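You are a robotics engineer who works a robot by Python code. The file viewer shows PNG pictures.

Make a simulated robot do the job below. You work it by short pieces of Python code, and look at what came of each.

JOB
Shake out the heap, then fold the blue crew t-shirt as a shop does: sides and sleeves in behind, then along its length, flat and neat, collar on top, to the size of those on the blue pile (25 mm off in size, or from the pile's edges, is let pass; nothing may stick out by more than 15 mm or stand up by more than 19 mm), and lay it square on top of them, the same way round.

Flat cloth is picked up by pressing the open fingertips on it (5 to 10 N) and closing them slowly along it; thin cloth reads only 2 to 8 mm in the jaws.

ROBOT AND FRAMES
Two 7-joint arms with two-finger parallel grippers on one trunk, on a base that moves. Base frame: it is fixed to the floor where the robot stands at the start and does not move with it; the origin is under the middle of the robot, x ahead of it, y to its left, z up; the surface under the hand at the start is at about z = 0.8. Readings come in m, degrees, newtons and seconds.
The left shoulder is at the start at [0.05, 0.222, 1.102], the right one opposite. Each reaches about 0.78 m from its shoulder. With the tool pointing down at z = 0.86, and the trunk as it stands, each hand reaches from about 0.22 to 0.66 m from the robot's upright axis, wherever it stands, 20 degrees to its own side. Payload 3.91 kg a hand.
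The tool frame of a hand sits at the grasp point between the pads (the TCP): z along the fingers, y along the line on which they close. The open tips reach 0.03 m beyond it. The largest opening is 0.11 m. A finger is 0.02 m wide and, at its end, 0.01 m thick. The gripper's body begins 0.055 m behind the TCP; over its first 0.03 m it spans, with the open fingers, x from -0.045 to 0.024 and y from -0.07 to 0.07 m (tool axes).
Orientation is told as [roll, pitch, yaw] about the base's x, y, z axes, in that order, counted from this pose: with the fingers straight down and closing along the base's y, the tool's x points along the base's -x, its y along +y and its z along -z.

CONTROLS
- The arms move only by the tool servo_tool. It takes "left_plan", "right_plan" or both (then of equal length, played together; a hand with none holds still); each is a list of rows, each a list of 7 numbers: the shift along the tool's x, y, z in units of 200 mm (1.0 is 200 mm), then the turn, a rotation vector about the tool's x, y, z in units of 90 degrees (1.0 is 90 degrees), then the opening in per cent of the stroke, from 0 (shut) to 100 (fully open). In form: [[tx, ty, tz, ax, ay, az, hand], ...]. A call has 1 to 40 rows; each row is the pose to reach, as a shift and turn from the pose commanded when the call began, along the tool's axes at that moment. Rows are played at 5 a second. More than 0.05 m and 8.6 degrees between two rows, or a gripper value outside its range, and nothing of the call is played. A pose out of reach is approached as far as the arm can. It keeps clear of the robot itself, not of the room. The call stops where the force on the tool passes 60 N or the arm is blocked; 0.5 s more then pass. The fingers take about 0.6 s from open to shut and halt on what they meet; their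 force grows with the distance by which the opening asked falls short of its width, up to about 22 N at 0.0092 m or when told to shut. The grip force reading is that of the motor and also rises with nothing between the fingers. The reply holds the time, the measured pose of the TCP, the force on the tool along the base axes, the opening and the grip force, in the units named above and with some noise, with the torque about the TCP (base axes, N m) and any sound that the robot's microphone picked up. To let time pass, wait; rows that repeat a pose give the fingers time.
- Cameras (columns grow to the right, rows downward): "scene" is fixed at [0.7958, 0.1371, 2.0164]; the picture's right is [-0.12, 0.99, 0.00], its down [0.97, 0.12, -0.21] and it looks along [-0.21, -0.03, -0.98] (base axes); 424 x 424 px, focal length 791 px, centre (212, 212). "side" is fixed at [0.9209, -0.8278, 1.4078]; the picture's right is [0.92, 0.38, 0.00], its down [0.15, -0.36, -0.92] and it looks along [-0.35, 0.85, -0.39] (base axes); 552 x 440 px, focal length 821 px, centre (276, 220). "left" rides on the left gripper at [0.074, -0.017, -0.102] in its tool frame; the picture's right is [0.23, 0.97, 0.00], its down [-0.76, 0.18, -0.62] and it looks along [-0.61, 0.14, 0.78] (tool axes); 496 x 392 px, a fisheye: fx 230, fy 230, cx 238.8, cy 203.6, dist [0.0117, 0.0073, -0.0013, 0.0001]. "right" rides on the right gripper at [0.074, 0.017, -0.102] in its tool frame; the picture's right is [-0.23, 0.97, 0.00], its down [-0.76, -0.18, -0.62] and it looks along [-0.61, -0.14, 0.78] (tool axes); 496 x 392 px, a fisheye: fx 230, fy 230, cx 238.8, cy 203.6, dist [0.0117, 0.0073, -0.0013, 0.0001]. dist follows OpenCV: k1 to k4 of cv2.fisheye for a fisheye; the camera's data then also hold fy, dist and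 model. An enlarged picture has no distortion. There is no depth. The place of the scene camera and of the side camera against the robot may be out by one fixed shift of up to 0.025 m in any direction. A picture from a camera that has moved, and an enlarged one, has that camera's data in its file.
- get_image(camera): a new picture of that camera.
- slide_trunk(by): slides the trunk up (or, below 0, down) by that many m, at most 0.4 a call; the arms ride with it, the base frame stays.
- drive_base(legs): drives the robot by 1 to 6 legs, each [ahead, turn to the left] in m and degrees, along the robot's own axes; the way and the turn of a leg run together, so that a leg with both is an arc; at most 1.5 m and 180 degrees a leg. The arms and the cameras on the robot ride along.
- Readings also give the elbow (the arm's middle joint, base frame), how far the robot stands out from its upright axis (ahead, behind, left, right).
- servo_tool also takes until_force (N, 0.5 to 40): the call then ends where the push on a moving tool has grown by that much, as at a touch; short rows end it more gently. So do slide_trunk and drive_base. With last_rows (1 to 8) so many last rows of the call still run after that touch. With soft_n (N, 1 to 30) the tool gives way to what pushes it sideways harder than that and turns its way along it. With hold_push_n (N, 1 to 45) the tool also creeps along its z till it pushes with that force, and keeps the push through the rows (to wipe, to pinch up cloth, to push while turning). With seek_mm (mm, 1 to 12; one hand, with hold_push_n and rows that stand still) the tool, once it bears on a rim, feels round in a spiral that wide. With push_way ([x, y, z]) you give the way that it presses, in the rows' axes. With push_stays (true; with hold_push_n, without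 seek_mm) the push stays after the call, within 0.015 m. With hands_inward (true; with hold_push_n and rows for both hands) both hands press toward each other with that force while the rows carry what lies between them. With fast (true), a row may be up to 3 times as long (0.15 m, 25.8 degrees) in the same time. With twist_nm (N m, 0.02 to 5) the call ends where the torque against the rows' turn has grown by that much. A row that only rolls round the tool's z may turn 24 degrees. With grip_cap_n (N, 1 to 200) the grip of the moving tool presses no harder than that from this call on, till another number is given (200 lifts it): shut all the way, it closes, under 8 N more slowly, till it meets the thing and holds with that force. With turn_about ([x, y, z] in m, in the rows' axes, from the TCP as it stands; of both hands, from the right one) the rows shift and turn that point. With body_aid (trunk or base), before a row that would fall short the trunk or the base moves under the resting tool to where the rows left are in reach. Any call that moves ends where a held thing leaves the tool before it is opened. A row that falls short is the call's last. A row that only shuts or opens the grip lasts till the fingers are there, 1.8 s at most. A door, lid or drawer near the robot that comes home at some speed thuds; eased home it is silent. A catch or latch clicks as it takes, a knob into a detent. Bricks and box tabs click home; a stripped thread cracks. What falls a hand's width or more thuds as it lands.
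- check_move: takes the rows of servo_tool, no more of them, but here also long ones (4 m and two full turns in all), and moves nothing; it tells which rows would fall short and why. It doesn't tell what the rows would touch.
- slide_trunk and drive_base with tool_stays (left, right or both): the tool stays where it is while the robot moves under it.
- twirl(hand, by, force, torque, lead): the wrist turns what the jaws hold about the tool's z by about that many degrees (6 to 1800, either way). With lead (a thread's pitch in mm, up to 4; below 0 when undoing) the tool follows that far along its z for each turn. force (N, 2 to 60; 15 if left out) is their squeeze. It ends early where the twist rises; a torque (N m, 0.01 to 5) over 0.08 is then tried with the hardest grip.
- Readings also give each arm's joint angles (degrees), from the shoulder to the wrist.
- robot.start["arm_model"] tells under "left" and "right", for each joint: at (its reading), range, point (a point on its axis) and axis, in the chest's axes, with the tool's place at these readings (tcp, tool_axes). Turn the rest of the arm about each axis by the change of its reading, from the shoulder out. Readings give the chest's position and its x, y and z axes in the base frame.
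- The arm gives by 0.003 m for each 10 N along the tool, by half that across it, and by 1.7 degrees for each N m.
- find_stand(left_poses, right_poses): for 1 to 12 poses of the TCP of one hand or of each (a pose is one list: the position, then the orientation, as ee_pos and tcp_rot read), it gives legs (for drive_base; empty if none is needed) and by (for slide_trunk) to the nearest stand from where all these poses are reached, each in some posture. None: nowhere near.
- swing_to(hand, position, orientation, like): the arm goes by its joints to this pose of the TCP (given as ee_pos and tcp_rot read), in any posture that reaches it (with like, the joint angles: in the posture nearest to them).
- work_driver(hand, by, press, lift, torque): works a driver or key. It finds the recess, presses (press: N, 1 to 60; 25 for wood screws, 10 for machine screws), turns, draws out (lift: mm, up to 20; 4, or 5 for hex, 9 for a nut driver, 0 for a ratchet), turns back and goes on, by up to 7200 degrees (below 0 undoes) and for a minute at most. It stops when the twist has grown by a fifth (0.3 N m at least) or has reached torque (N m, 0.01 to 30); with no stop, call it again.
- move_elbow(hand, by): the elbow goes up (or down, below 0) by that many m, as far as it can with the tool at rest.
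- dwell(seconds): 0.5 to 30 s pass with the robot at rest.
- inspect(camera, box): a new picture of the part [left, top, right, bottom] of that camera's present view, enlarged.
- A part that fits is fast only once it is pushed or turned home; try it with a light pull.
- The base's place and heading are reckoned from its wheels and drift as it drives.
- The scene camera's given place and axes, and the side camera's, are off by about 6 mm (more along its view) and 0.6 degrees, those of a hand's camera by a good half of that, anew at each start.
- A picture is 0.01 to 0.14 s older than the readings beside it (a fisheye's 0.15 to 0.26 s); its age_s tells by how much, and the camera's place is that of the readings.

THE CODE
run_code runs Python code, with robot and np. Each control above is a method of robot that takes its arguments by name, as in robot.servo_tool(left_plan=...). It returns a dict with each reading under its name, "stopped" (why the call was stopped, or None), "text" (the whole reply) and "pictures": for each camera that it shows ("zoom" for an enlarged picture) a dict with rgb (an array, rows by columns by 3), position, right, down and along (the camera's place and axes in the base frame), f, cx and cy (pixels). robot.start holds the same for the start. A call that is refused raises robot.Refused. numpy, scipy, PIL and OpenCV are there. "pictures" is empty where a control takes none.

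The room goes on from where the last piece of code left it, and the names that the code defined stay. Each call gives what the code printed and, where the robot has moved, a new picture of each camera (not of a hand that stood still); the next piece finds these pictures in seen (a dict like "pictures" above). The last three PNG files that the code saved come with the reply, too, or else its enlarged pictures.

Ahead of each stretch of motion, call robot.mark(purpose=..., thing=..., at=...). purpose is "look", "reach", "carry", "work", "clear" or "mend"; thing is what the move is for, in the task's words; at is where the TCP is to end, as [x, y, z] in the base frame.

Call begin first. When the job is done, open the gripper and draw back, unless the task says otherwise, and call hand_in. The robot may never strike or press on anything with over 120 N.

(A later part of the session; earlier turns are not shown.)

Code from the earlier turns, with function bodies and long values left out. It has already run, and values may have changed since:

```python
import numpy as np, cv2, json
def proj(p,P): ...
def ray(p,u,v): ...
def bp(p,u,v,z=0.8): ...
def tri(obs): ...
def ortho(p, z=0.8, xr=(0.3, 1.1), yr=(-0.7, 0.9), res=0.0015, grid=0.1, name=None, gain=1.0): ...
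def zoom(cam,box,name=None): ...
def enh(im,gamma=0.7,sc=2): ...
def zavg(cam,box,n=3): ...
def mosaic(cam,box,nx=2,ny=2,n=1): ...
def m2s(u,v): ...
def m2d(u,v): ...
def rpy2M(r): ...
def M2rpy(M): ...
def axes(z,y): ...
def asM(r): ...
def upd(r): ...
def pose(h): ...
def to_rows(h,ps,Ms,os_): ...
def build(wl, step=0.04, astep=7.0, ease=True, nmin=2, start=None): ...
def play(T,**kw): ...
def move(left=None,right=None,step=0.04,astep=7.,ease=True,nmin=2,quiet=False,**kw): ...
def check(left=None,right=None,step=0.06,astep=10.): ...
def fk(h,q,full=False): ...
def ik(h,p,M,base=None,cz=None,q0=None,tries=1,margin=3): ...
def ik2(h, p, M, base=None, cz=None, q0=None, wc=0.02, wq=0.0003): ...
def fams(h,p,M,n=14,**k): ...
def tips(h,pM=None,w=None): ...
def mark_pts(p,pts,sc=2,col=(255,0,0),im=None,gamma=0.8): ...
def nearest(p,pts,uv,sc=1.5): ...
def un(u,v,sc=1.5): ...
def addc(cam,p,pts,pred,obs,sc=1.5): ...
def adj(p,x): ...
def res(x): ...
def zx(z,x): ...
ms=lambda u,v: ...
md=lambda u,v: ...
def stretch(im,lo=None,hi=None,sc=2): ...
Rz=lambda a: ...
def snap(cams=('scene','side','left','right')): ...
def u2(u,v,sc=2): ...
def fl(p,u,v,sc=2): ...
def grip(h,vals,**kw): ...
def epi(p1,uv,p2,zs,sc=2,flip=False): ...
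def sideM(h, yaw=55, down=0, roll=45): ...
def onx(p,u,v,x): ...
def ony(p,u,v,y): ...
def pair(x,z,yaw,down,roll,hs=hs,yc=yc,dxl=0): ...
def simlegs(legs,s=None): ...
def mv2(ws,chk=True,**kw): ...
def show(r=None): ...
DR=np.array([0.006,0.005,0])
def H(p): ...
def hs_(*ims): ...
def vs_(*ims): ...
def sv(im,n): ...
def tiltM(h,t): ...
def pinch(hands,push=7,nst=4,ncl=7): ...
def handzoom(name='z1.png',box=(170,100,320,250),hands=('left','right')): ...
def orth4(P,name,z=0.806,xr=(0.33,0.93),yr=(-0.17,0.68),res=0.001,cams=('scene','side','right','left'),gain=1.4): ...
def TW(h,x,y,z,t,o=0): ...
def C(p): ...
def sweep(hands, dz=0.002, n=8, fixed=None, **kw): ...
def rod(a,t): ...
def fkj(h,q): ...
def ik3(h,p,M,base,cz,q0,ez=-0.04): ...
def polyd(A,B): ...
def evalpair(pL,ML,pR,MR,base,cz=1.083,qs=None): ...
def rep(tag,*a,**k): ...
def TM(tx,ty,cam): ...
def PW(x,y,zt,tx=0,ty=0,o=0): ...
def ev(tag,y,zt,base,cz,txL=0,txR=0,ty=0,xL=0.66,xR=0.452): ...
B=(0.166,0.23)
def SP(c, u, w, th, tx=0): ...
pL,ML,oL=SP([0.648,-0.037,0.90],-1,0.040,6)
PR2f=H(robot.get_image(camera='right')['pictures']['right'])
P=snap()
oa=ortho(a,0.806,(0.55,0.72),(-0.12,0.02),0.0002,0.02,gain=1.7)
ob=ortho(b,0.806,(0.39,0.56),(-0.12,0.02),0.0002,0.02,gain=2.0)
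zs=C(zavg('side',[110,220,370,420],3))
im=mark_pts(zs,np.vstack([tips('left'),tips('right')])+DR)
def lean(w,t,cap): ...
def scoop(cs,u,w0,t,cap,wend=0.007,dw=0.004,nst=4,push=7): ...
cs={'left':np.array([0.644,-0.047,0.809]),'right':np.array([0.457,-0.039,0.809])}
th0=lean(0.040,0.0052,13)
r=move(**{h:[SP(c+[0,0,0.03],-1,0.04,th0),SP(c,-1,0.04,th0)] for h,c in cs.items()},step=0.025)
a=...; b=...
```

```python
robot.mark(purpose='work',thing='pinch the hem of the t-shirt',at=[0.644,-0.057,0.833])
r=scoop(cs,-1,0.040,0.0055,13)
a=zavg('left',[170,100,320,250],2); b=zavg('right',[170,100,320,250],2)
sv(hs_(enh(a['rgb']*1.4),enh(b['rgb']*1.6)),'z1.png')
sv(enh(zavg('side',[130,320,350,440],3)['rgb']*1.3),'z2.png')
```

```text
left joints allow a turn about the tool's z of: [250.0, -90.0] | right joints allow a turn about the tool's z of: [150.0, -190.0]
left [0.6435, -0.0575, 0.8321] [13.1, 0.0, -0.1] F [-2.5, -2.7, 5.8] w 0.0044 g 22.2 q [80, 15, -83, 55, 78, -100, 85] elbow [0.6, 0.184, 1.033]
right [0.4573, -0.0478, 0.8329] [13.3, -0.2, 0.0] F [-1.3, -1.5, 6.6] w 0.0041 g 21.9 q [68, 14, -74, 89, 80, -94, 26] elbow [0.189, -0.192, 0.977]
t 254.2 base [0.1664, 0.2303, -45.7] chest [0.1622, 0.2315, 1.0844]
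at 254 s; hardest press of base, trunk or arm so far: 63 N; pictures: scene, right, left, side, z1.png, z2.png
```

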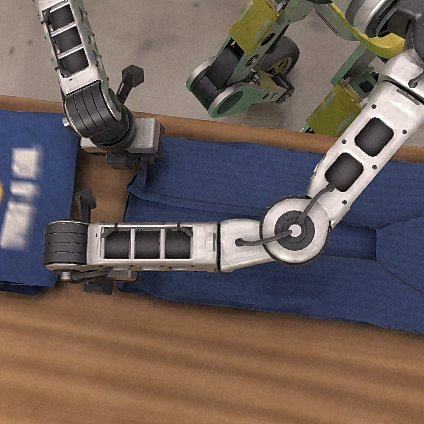

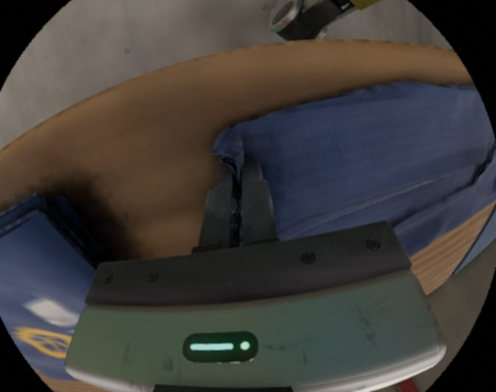

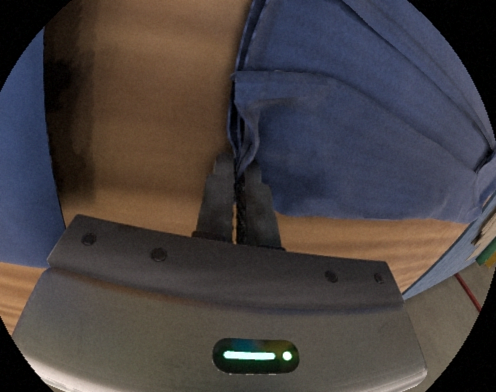

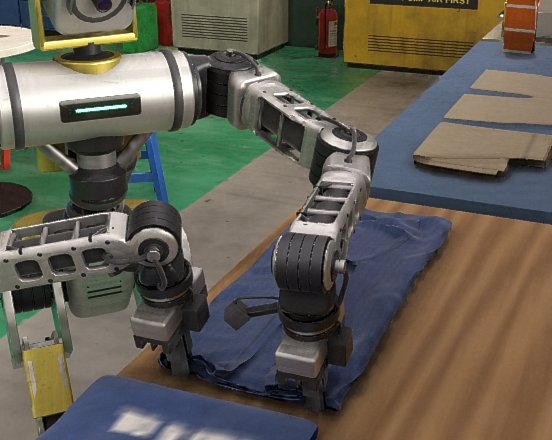

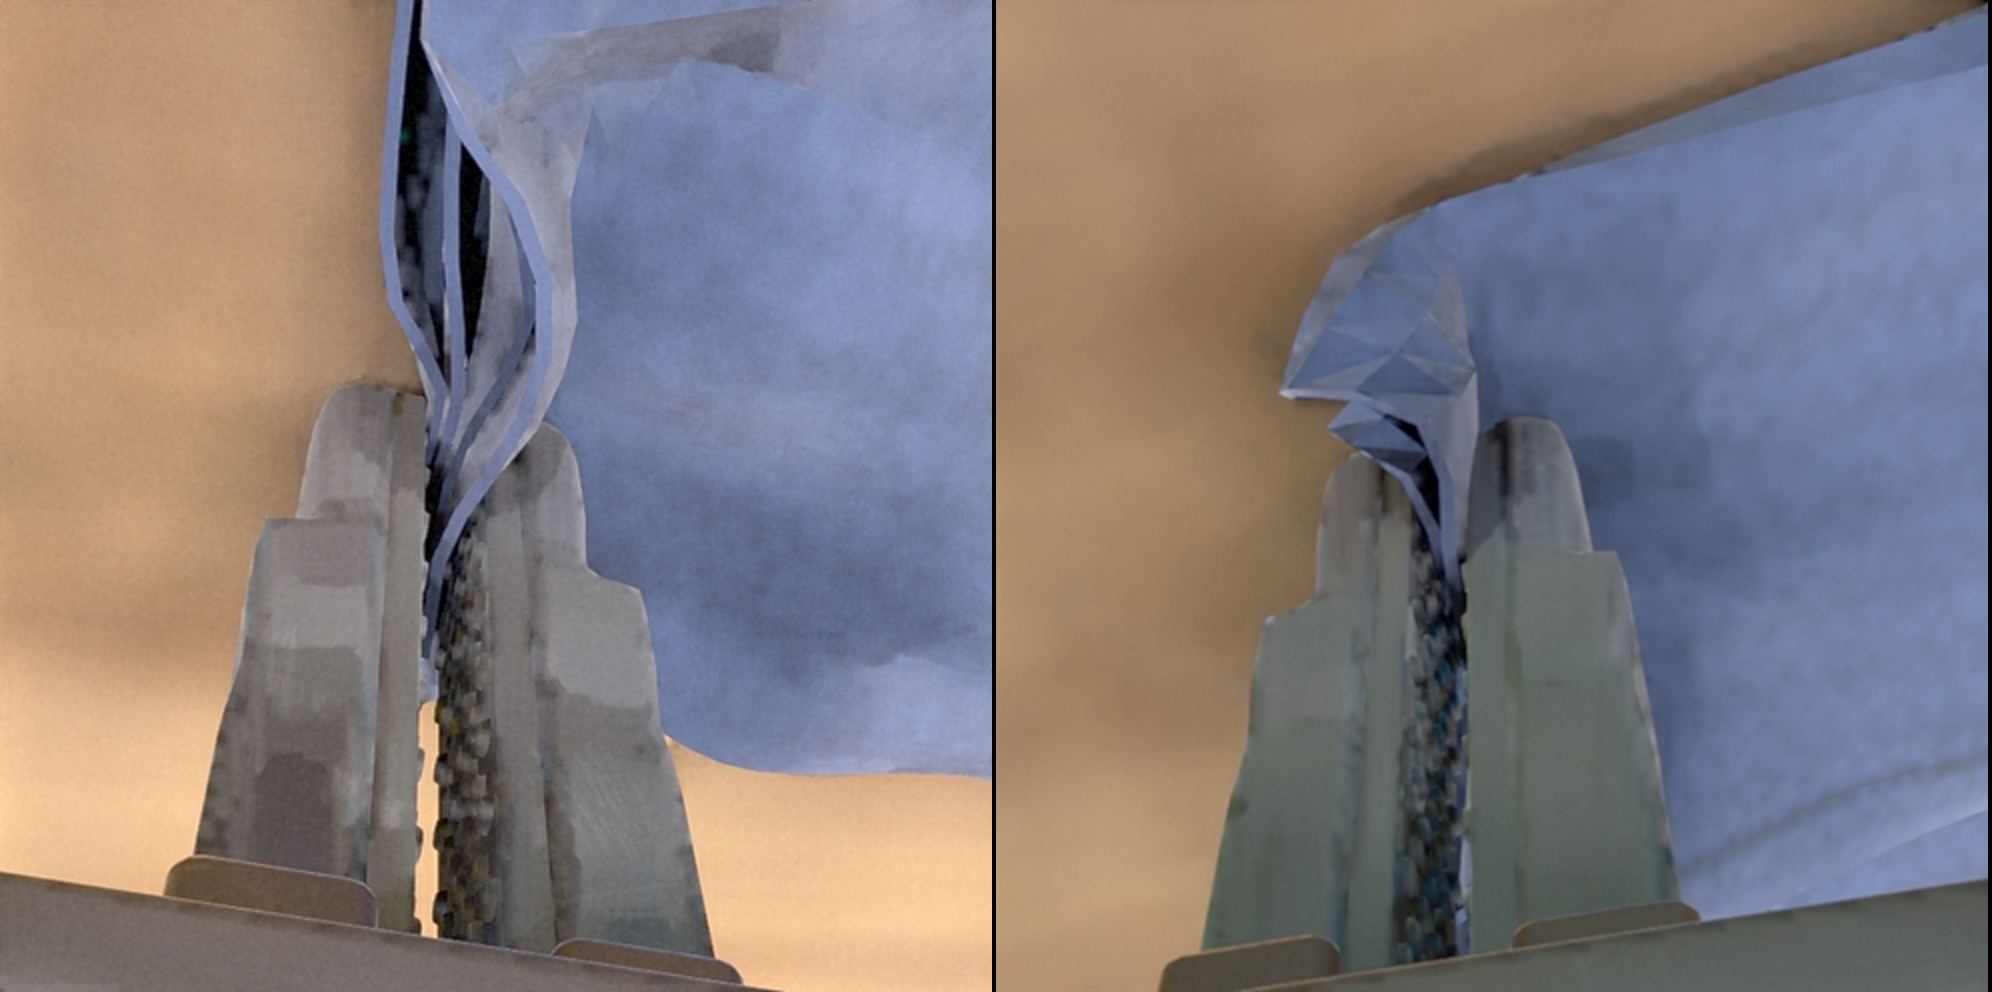

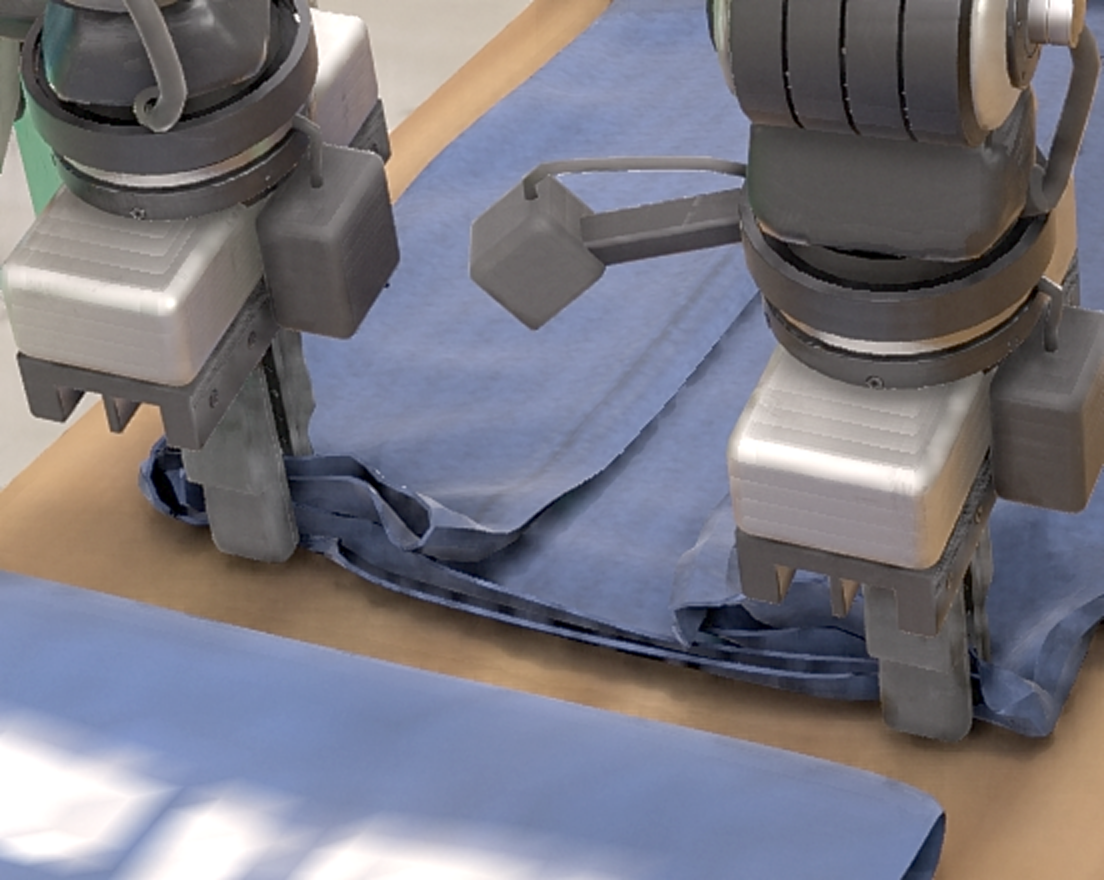

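```python
robot.mark(purpose='work',thing='fold the t-shirt along its length: lift the hem',at=[0.644,-0.057,0.92])
r=upd(robot.slide_trunk(by=0.09)); show(r)
a=zavg('left',[150,60,330,240],2); b=zavg('right',[150,60,330,240],2)
sv(hs_(enh(a['rgb']*1.4),enh(b['rgb']*1.6)),'z1.png')
sv(enh(zavg('side',[120,260,360,440],3)['rgb']*1.3),'z2.png')
```

```text
left [0.644, -0.0558, 0.9177] [13.3, 0.1, -0.1] F [-0.4, 0.3, 1.9] w 0.0041 g 21.8 q [79, 16, -83, 55, 78, -100, 85] elbow [0.601, 0.185, 1.121]
right [0.4568, -0.0475, 0.9189] [13.2, -0.1, 0.0] F [-0.5, 0.3, -0.8] w 0.0041 g 21.9 q [67, 14, -74, 89, 80, -93, 26] elbow [0.189, -0.192, 1.066]
t 255.9 base [0.1664, 0.2303, -45.7] chest [0.1629, 0.2311, 1.1742]
at 256 s; hardest press of base, trunk or arm so far: 63 N; pictures: scene, right, left, side, z1.png, z2.png
```

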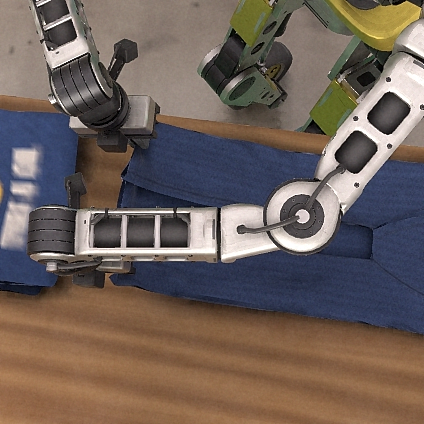

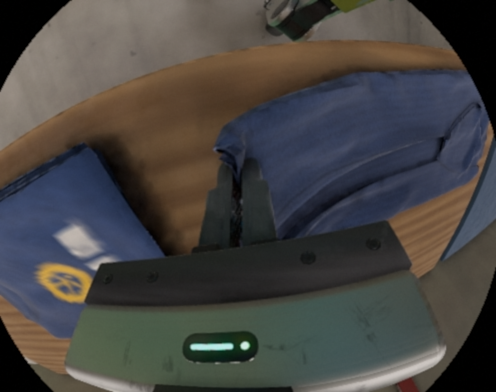

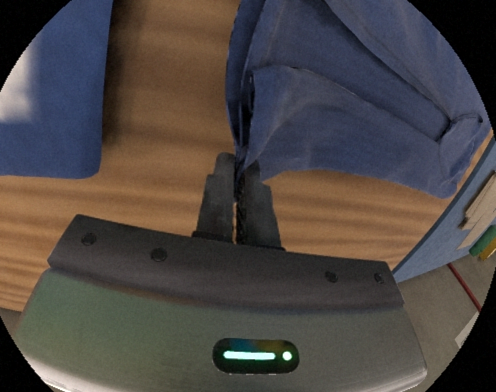

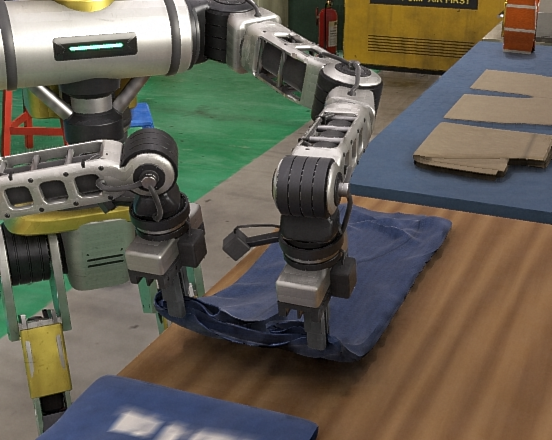

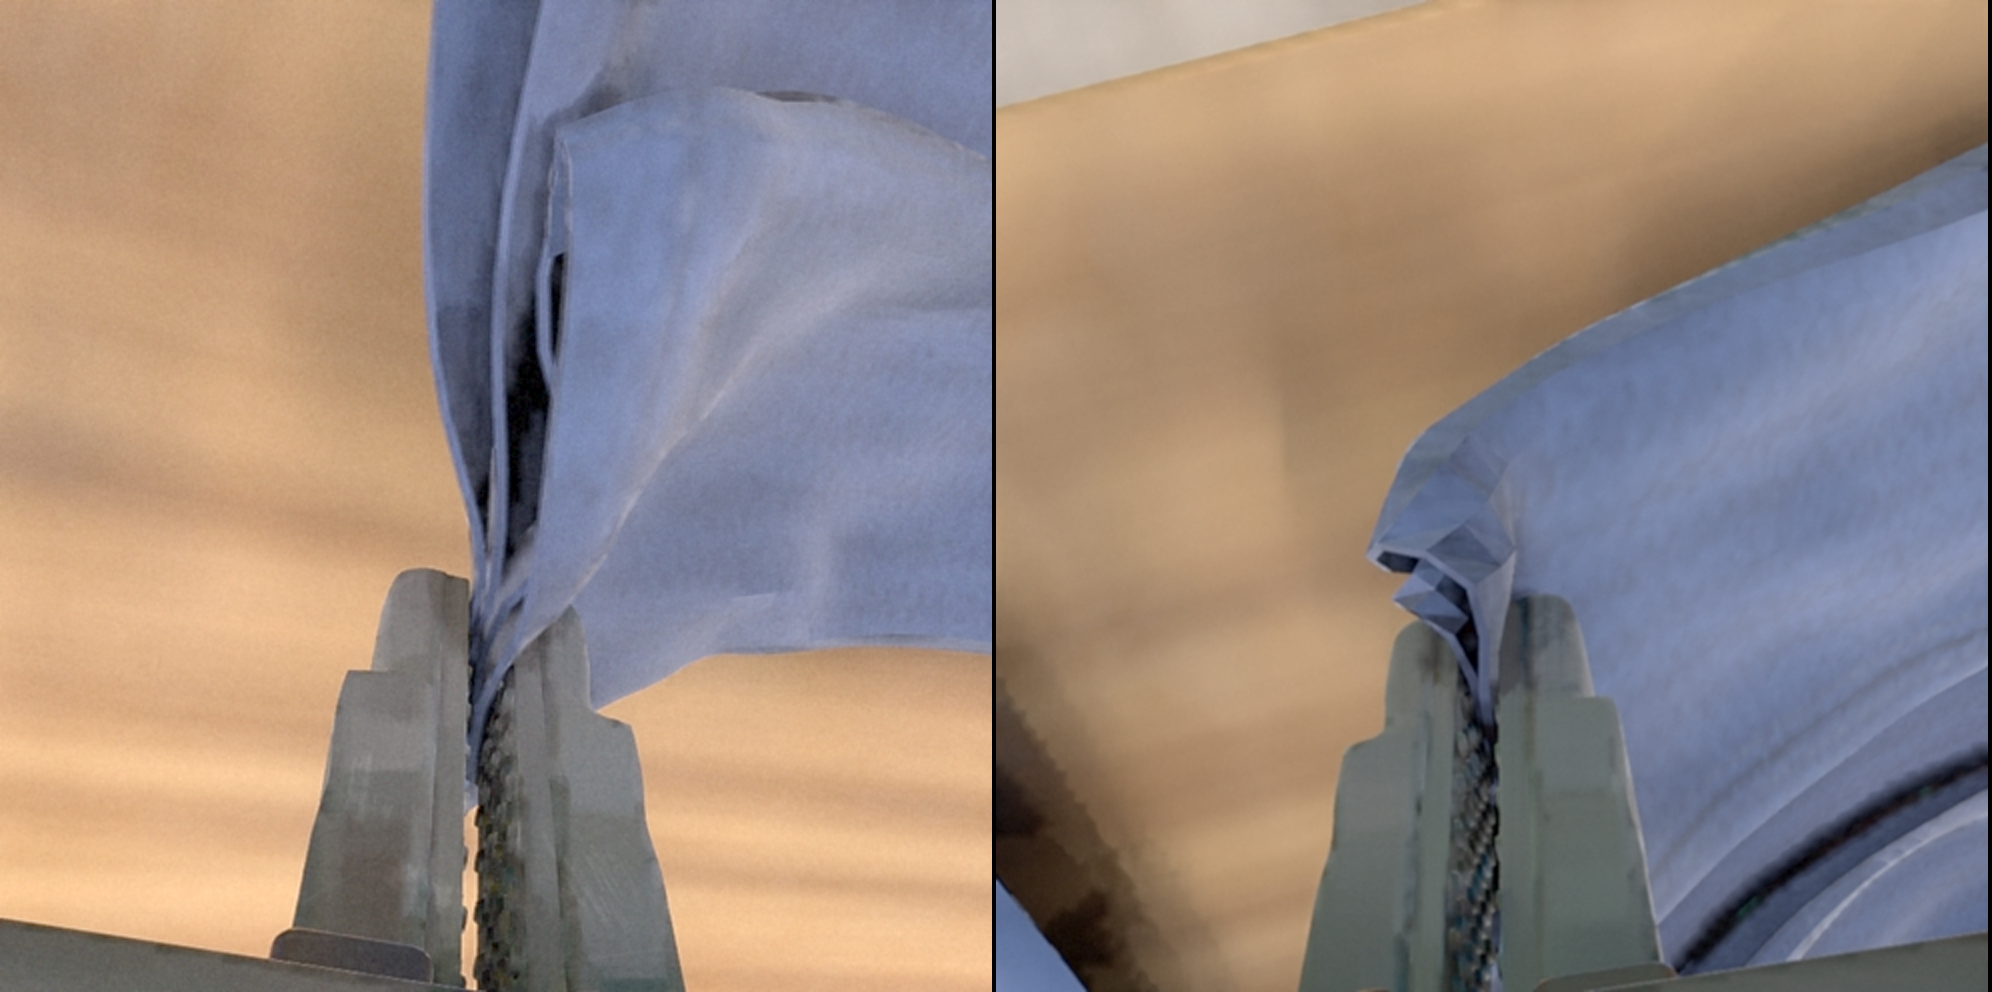

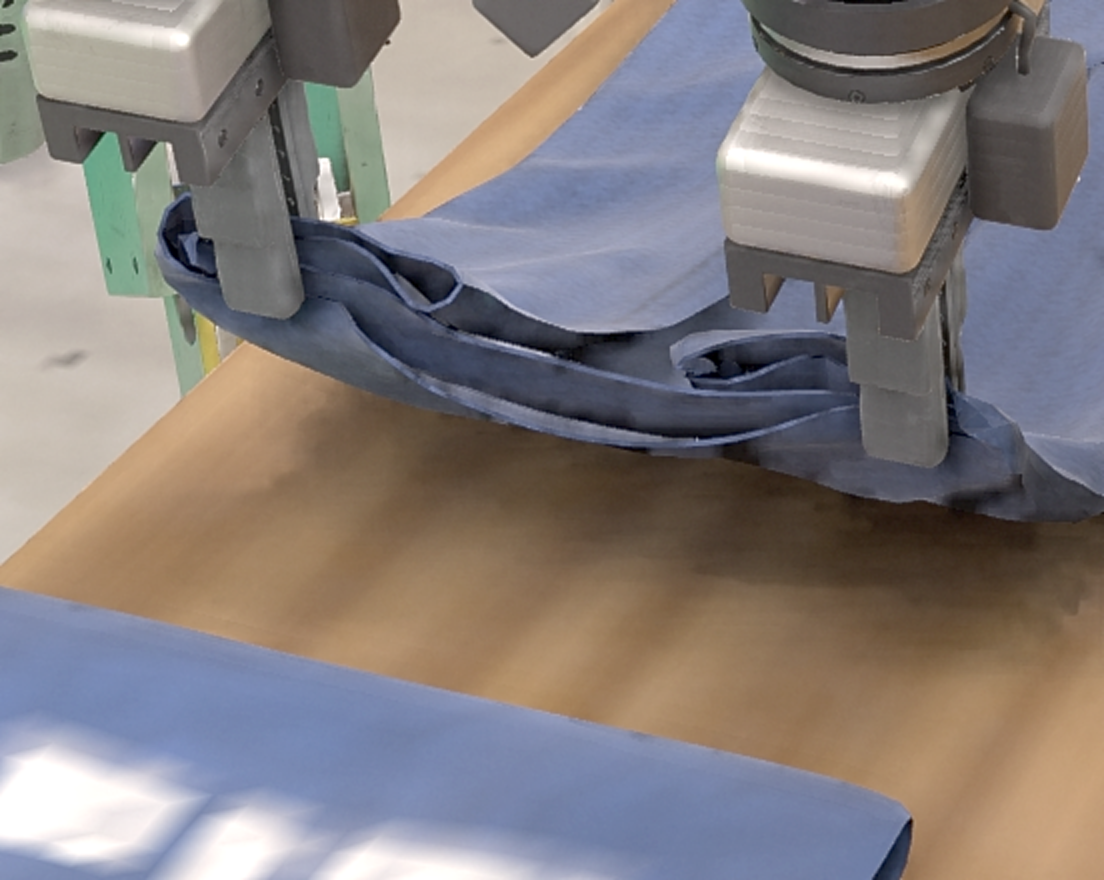

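```python
def HP(y,zt,tx,ty,xL=0.645,xR=0.455,dy=-0.006,o=0):
    return PW(xL,y+dy,zt,tx,ty,o),PW(xR,y,zt,tx,ty,o)
W=[HP(-0.085,0.96,5,6),HP(-0.135,1.03,10,-2,0.644,0.454),HP(-0.160,1.06,14,-6,0.643,0.453)]
wl=[w[0] for w in W]; wr=[w[1] for w in W]
rr=check(left=wl,right=wr)
if 'short' not in rr['text']:
    robot.mark(purpose='work',thing='fold the t-shirt along its length: draw the strip in by the hem',at=wl[-1][0].tolist())
    r=move(left=wl,right=wr,step=0.022)
    P=snap()
    sv(np.array(ortho(P['scene'],0.806,(0.36,0.76),(-0.2,0.45),0.0007,0.05,gain=1.4)),'z1.png')
```

```text
4 rows: every row is in reach
left joints allow a turn about the tool's z of: [260.0, -90.0] | right joints allow a turn about the tool's z of: [150.0, -190.0]
left [0.6362, -0.1627, 1.0904] [-6.6, -13.8, 1.5] F [-2.1, 1.7, -0.7] w 0.0041 g 21.6 q [96, 4, -78, 47, 72, -96, 87] elbow [0.566, 0.139, 1.211]
right [0.4461, -0.1564, 1.0897] [-6.4, -14.1, 1.4] F [-0.2, 0.2, -0.8] w 0.0037 g 22.3 q [88, 26, -68, 98, 79, -100, 22] elbow [0.148, -0.236, 1.172]
t 258.8 base [0.1664, 0.2304, -45.6] chest [0.1627, 0.2312, 1.1765]
at 259 s; hardest press of base, trunk or arm so far: 63 N; pictures: scene, right, left, side, z1.png
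```

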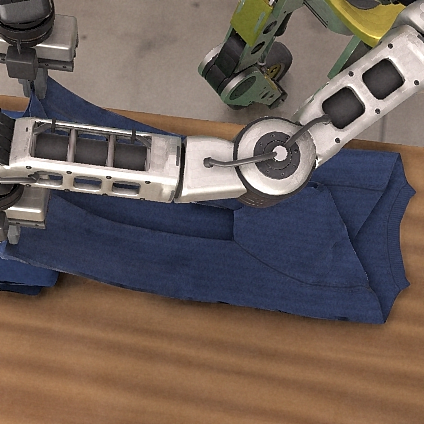

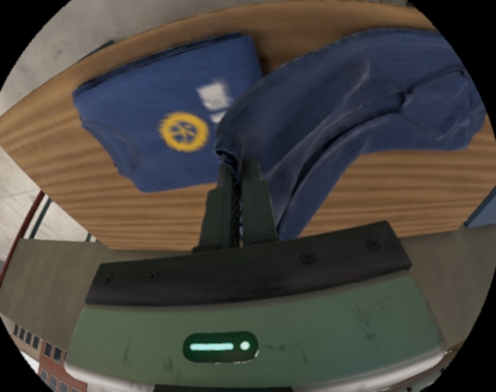

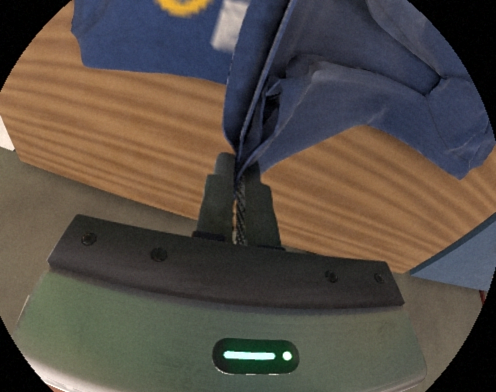

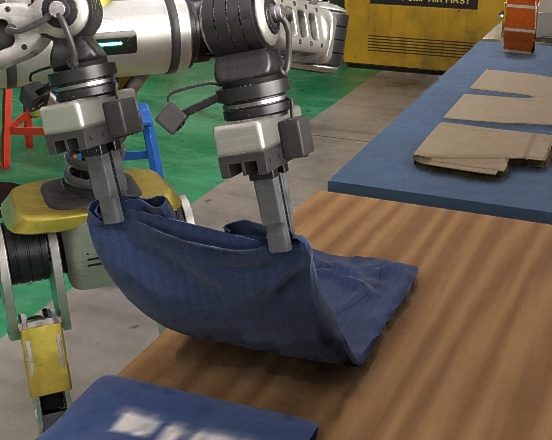

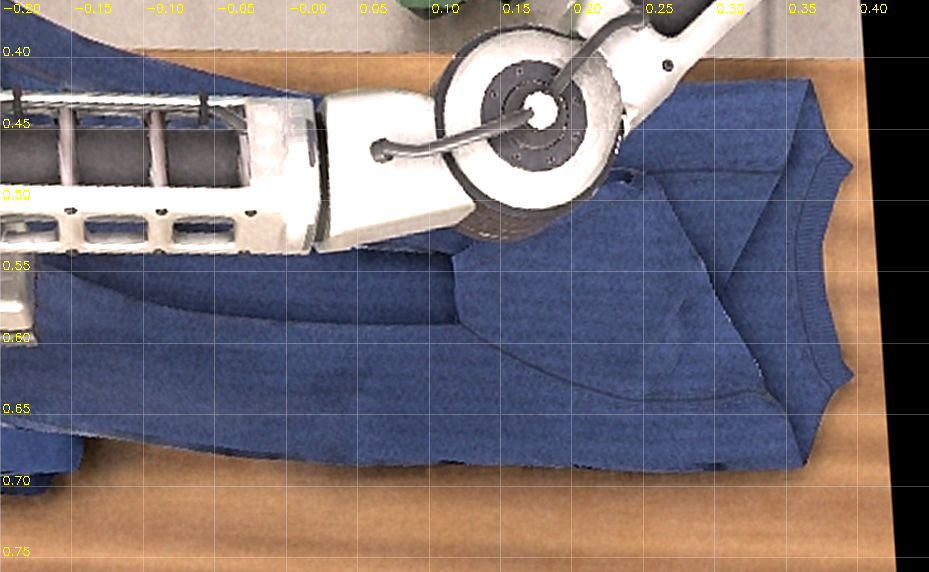

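```python
PR3=zavg('right',[50,20,290,220],4); PR3f=robot.get_image(camera='right')['pictures']['right']
W=[HP(-0.208,1.068,16,-14,0.651,0.461)]
wl=[w[0] for w in W]; wr=[w[1] for w in W]
rr=check(left=wl,right=wr)
if 'short' not in rr['text']:
    robot.mark(purpose='work',thing='fold the t-shirt along its length: draw the strip in by the hem',at=wl[-1][0].tolist())
    r=move(left=wl,right=wr,step=0.02)
    P=snap(); PR4=zavg('right',[70,30,310,230],4); PL4=zavg('left',[60,0,300,160],4)
    sv(np.array(ortho(P['scene'],0.806,(0.36,0.76),(-0.2,0.45),0.0007,0.05,gain=1.4)),'z1.png')
    sv(hs_(enh(PR3['rgb']*1.5),enh(PR4['rgb']*1.5)),'z2.png')
```

```text
2 rows: every row is in reach
left joints allow a turn about the tool's z of: [250.0, -90.0] | right joints allow a turn about the tool's z of: [160.0, -190.0]
left [0.6431, -0.2067, 1.0962] [-14.3, -15.1, 3.8] F [-1.4, 1.3, -0.2] w 0.0041 g 22.2 q [96, -3, -77, 34, 70, -87, 83] elbow [0.536, 0.114, 1.215]
right [0.4526, -0.2022, 1.096] [-14.3, -14.8, 3.9] F [-0.5, 1.1, -2.2] w 0.0037 g 22.1 q [89, 27, -71, 94, 72, -99, 15] elbow [0.142, -0.238, 1.18]
t 260.4 base [0.1664, 0.2303, -45.6] chest [0.1628, 0.2312, 1.1765]
at 261 s; hardest press of base, trunk or arm so far: 63 N; pictures: scene, right, left, side, z1.png, z2.png
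```

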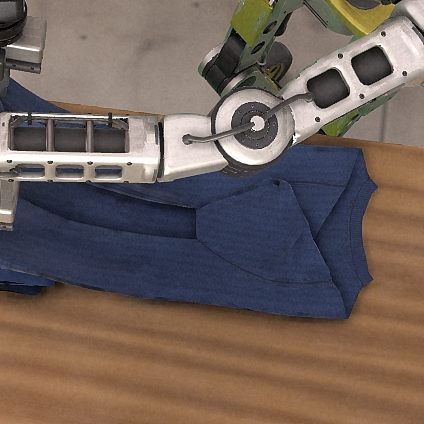

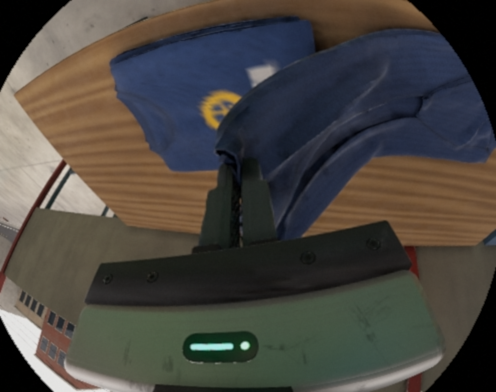

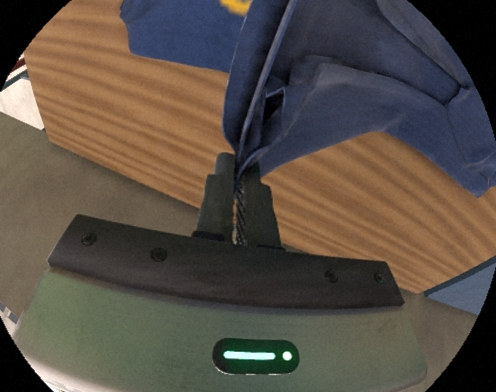

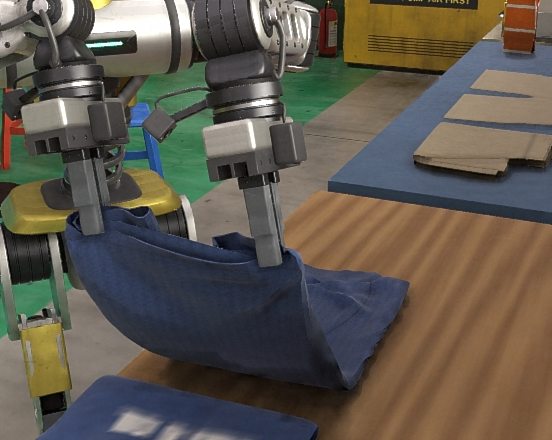

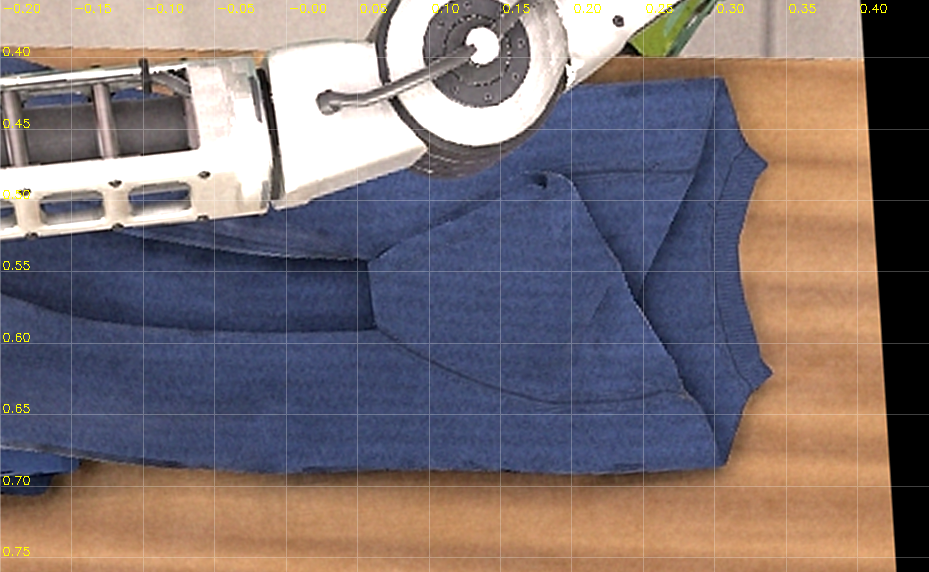

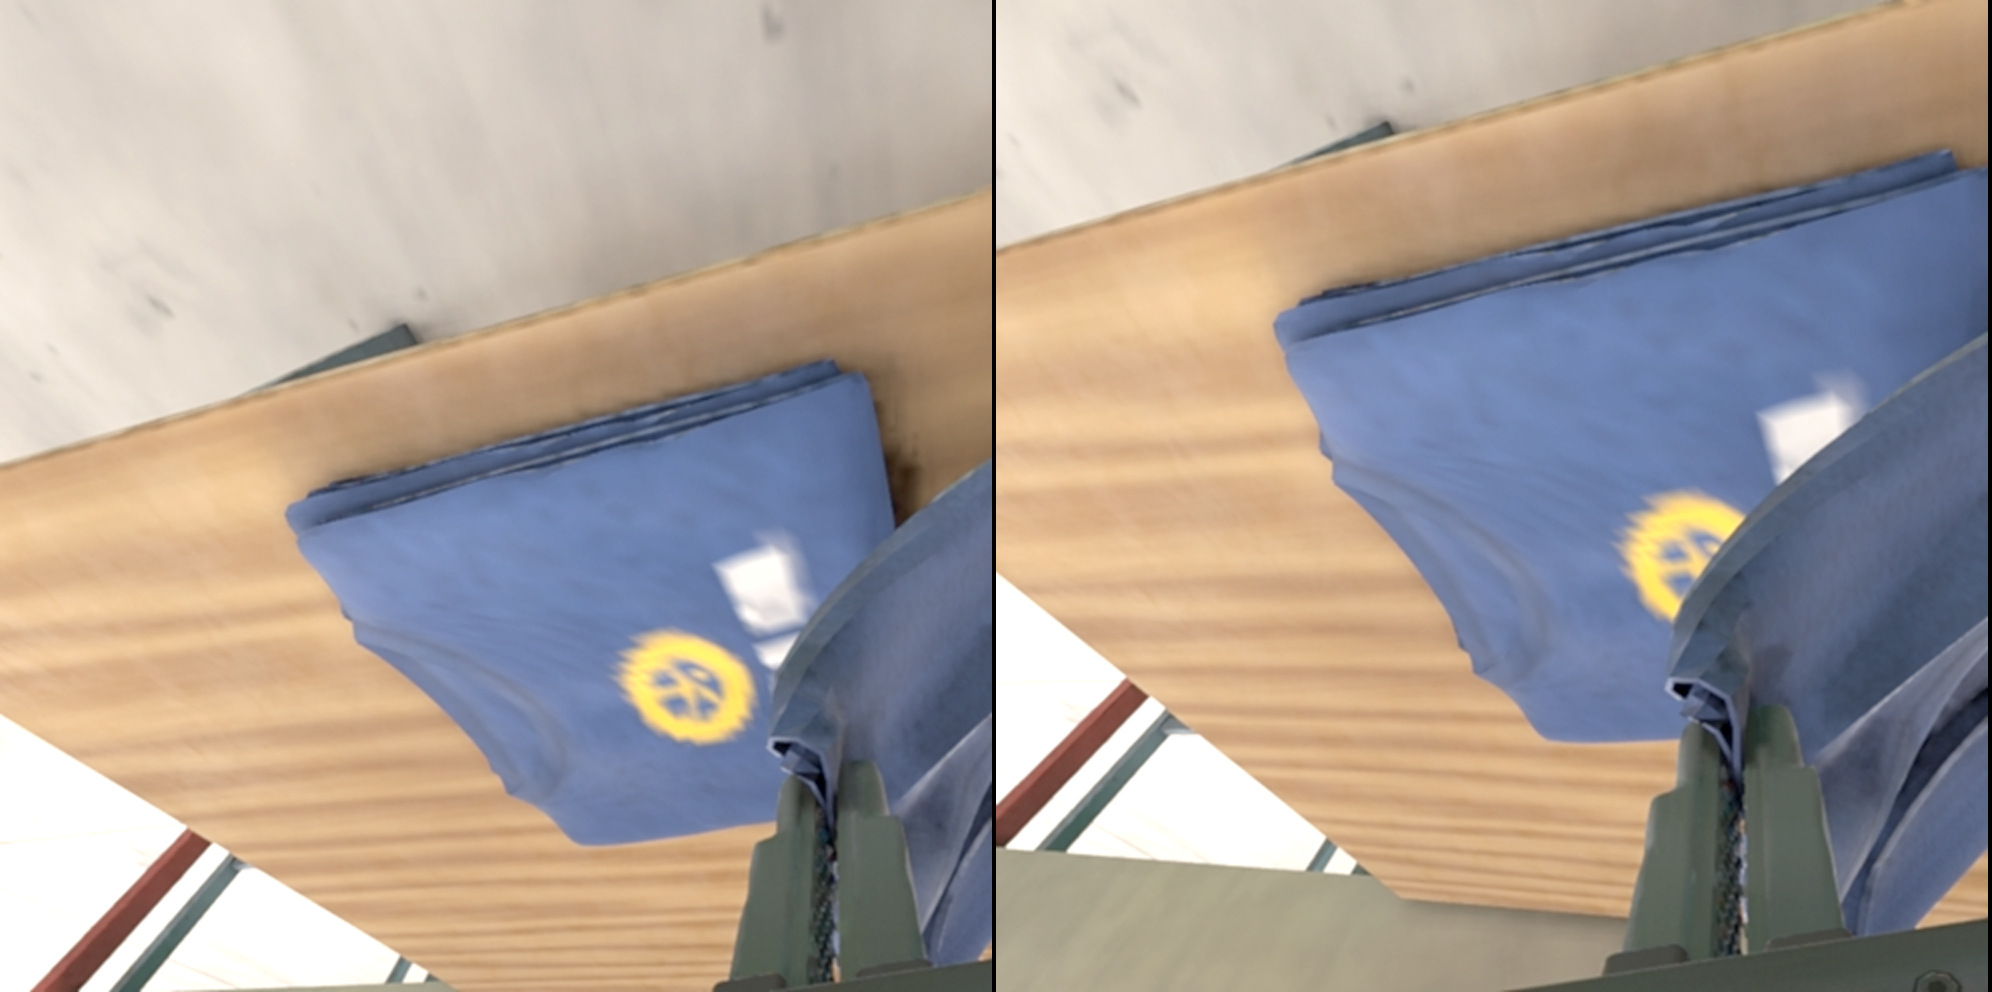

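```python
cz=1.176
for h in(-45,-25,-2): ev('mid',0.115,1.005,(*B,h),cz,txL=14,txR=6,xL=0.642,xR=0.452)
for h in(3,-2,-6):
    for ty,y in((-9,0.285),(-20,0.265)): ev('pinch %d'%ty,y,0.805,(*B,h),cz,ty=ty,xL=0.655,xR=0.435)
    ev('lift',0.08,1.13,(*B,h),1.235,txL=18,txR=10,xL=0.665,xR=0.445)
W=[HP(-0.10,1.072,15,-6,0.648,0.458),HP(-0.01,1.07,14,0,0.645,0.455),HP(0.065,1.04,13,0,0.644,0.454),(PW(0.644,0.111,1.005,14,0),PW(0.454,0.115,1.005,6,0))]
wl=[w[0] for w in W]; wr=[w[1] for w in W]
rr=check(left=wl,right=wr)
if 'short' not in rr['text']:
    robot.mark(purpose='work',thing='fold the t-shirt along its length',at=wl[-1][0].tolist())
    r=move(left=wl,right=wr,step=0.03)
    P=snap()
    sv(enh(zavg('side',[110,150,450,420],3)['rgb']*1.3),'z2.png')
```

```text
mid h-45 cz1.176                   L err 0.000 m   5 ez 1.14 [  75   54  -64  119   75 -110  103] | R err 0.000 m  10 ez 1.14 [  81   -8  -75  103   79 -105   63] | d 0.16
mid h-25 cz1.176                   L err 0.000 m   7 ez 1.14 [  80   25  -70   99   69 -108   92] | R err 0.000 m   8 ez 1.14 [  81   11  -73  119   83 -107   79] | d 0.16
mid h-2 cz1.176                    L err 0.000 m  11 ez 1.14 [  81   -8  -69   72   60 -104   74] | R err 0.000 m   7 ez 1.14 [  79   35  -68  137   90 -108   97] | d 0.15
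pinch -9 h3 cz1.176                L err 0.000 m  36 ez 1.14 [  83   15 -111   73   96  -59   53] | R err 0.000 m  19 ez 1.14 [  84   -4 -115  101   82  -76  111] | d 0.18
pinch -20 h3 cz1.176               L err 0.000 m  34 ez 1.14 [  84   17 -113   74  106  -49   46] | R err 0.000 m  14 ez 1.14 [  84   -9 -117   96   88  -84  110] | d 0.18
lift h3 cz1.235                    L err 0.010 m   2 ez 1.28 [ 99 -21 -79  50  75 -94  68] | R err 0.005 m   2 ez 1.24 [  88   46  -55  142  106 -113  100] | d 0.17
pinch -9 h-2 cz1.176               L err 0.000 m  37 ez 1.14 [  83   23 -110   79   93  -59   58] | R err 0.000 m  14 ez 1.14 [  84   -9 -115   98   83  -76  107] | d 0.19
pinch -20 h-2 cz1.176              L err 0.000 m  35 ez 1.14 [  83   25 -112   80  102  -48   51] | R err 0.000 m   9 ez 1.14 [  84  -14 -117   92   88  -84  106] | d 0.19
lift h-2 cz1.235                   L err 0.000 m   2 ez 1.22 [  84  -21  -54   56   43 -110   63] | R err 0.000 m   2 ez 1.23 [  87   41  -57  140  103 -113   97] | d 0.17
pinch -9 h-6 cz1.176               L err 0.000 m  38 ez 1.14 [  83   29 -109   84   90  -59   61] | R err 0.000 m  10 ez 1.14 [  84  -13 -115   95   84  -76  104] | d 0.19
pinch -20 h-6 cz1.176              L err 0.000 m  36 ez 1.14 [  83   32 -111   85   98  -48   54] | R err 0.000 m   5 ez 1.14 [  84  -18 -117   89   88  -84  102] | d 0.19
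lift h-6 cz1.235                   L err 0.000 m   2 ez 1.21 [  82  -16  -53   62   43 -113   65] | R err 0.000 m   2 ez 1.23 [  87   36  -58  137  100 -113   94] | d 0.17
6 rows: every row is in reach
left joints allow a turn about the tool's z of: [270.0, -70.0] | right joints allow a turn about the tool's z of: [110.0, -230.0]
left [0.6361, 0.1109, 1.0335] [-0.3, -13.9, 0.0] F [-1.3, -0.7, 0.7] w 0.0041 g 22.3 q [93, 58, -85, 118, 82, -100, 104] elbow [0.652, 0.392, 1.185]
right [0.4509, 0.1152, 1.0346] [0.2, -6.0, 0.1] F [-1.0, -1.3, 0.5] w 0.0037 g 21.7 q [88, -8, -80, 101, 85, -98, 62] elbow [0.283, -0.128, 1.17]
t 263.9 base [0.1664, 0.2303, -45.7] chest [0.1627, 0.2311, 1.174]
at 264 s; hardest press of base, trunk or arm so far: 63 N; pictures: scene, right, left, side, z2.png
```

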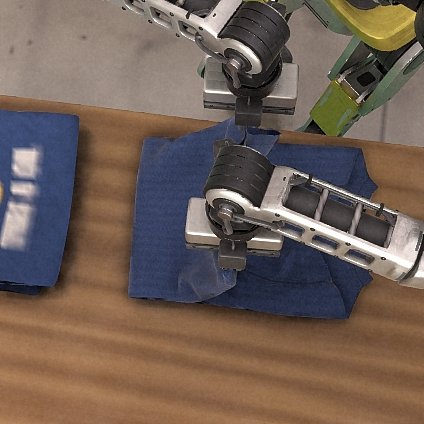

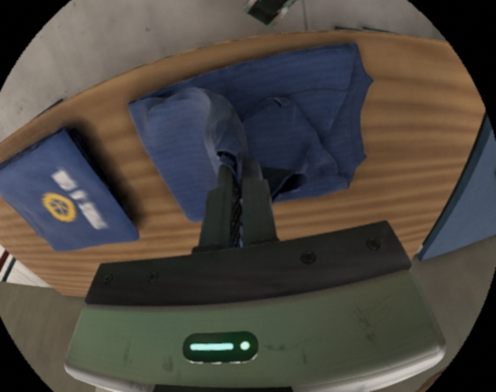

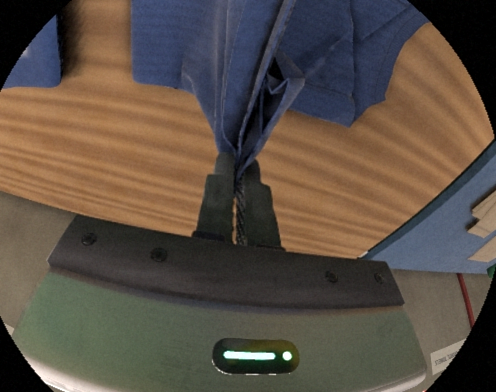

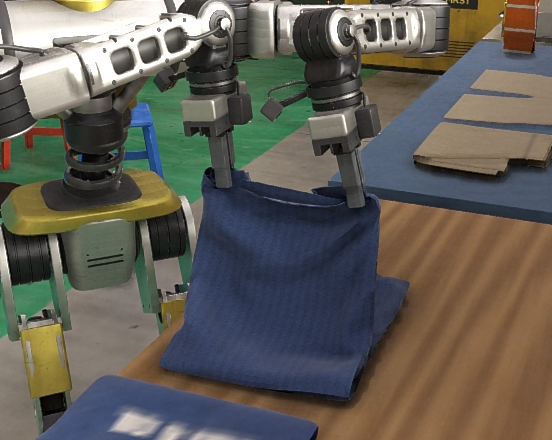

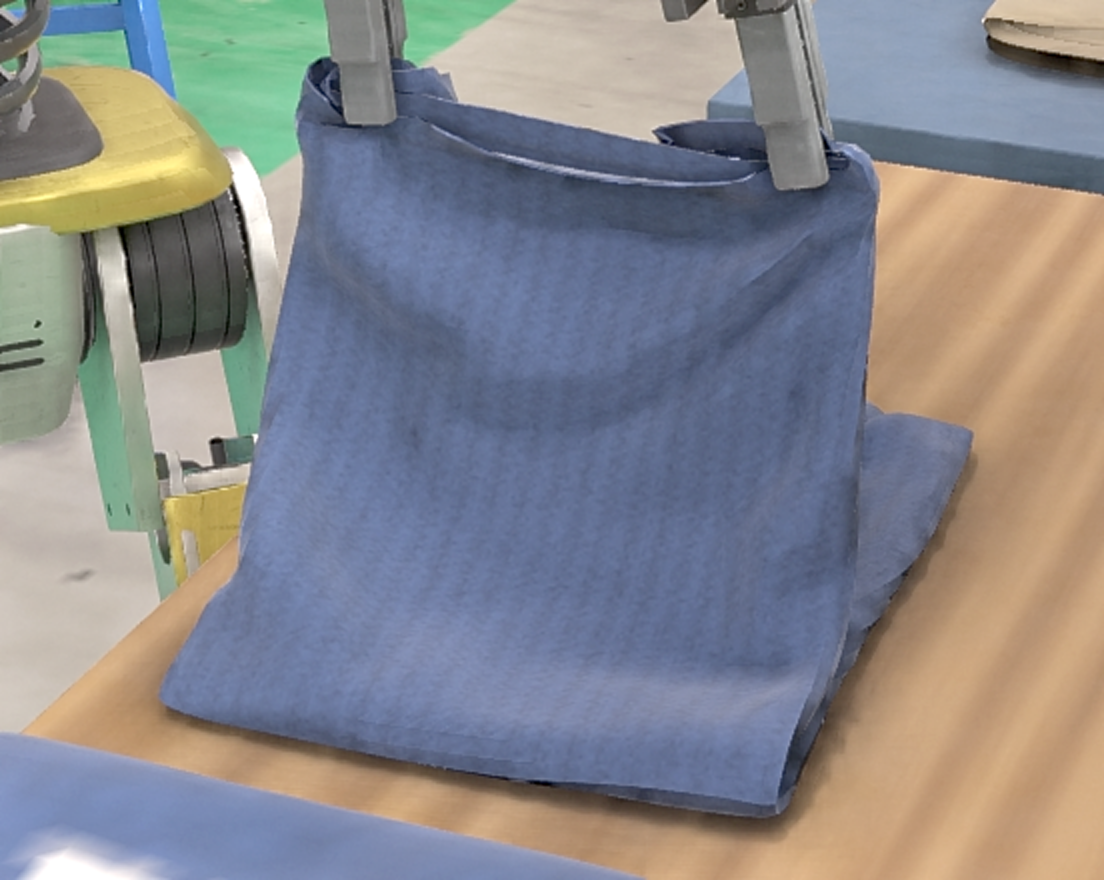

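```python
PR5=zavg('right',[0,90,200,280],4)
robot.mark(purpose='work',thing='fold the t-shirt along its length',at=pose('left')[0].tolist())
r=upd(robot.drive_base(legs=[[0,42.5]],tool_stays='both')); show(r)
P=snap()
zs=C(zavg('side',[150,100,410,300],3)); im=mark_pts(zs,np.vstack([tips('left'),tips('right')])+DR); sv(np.array(im),'z2.png')
sv(vs_(np.array(ortho(P['scene'],0.808,(0.36,0.76),(-0.2,0.45),0.0008,0.05,gain=1.4)),np.array(ortho(H(P['right']),0.808,(0.36,0.76),(-0.2,0.45),0.0008,0.05,gain=1.6)),np.array(ortho(H(P['left']),0.808,(0.36,0.76),(-0.2,0.45),0.0008,0.05,gain=1.6))),'z1.png')
```

```text
left [0.6364, 0.1132, 1.0334] [-0.2, -13.9, 0.7] F [-0.2, 0.6, 0.6] w 0.0041 g 21.5 q [95, -4, -87, 71, 80, -91, 79] elbow [0.516, 0.392, 1.196]
right [0.4518, 0.1173, 1.0342] [-0.2, -6.1, 0.6] F [-0.6, 0.9, 0.0] w 0.0037 g 22.5 q [86, 35, -74, 135, 92, -103, 95] elbow [0.445, -0.163, 1.159]
t 271.1 base [0.1612, 0.2277, -3.1] chest [0.1627, 0.231, 1.1714]
at 271 s; hardest press of base, trunk or arm so far: 63 N; pictures: scene, side, z2.png, z1.png
```

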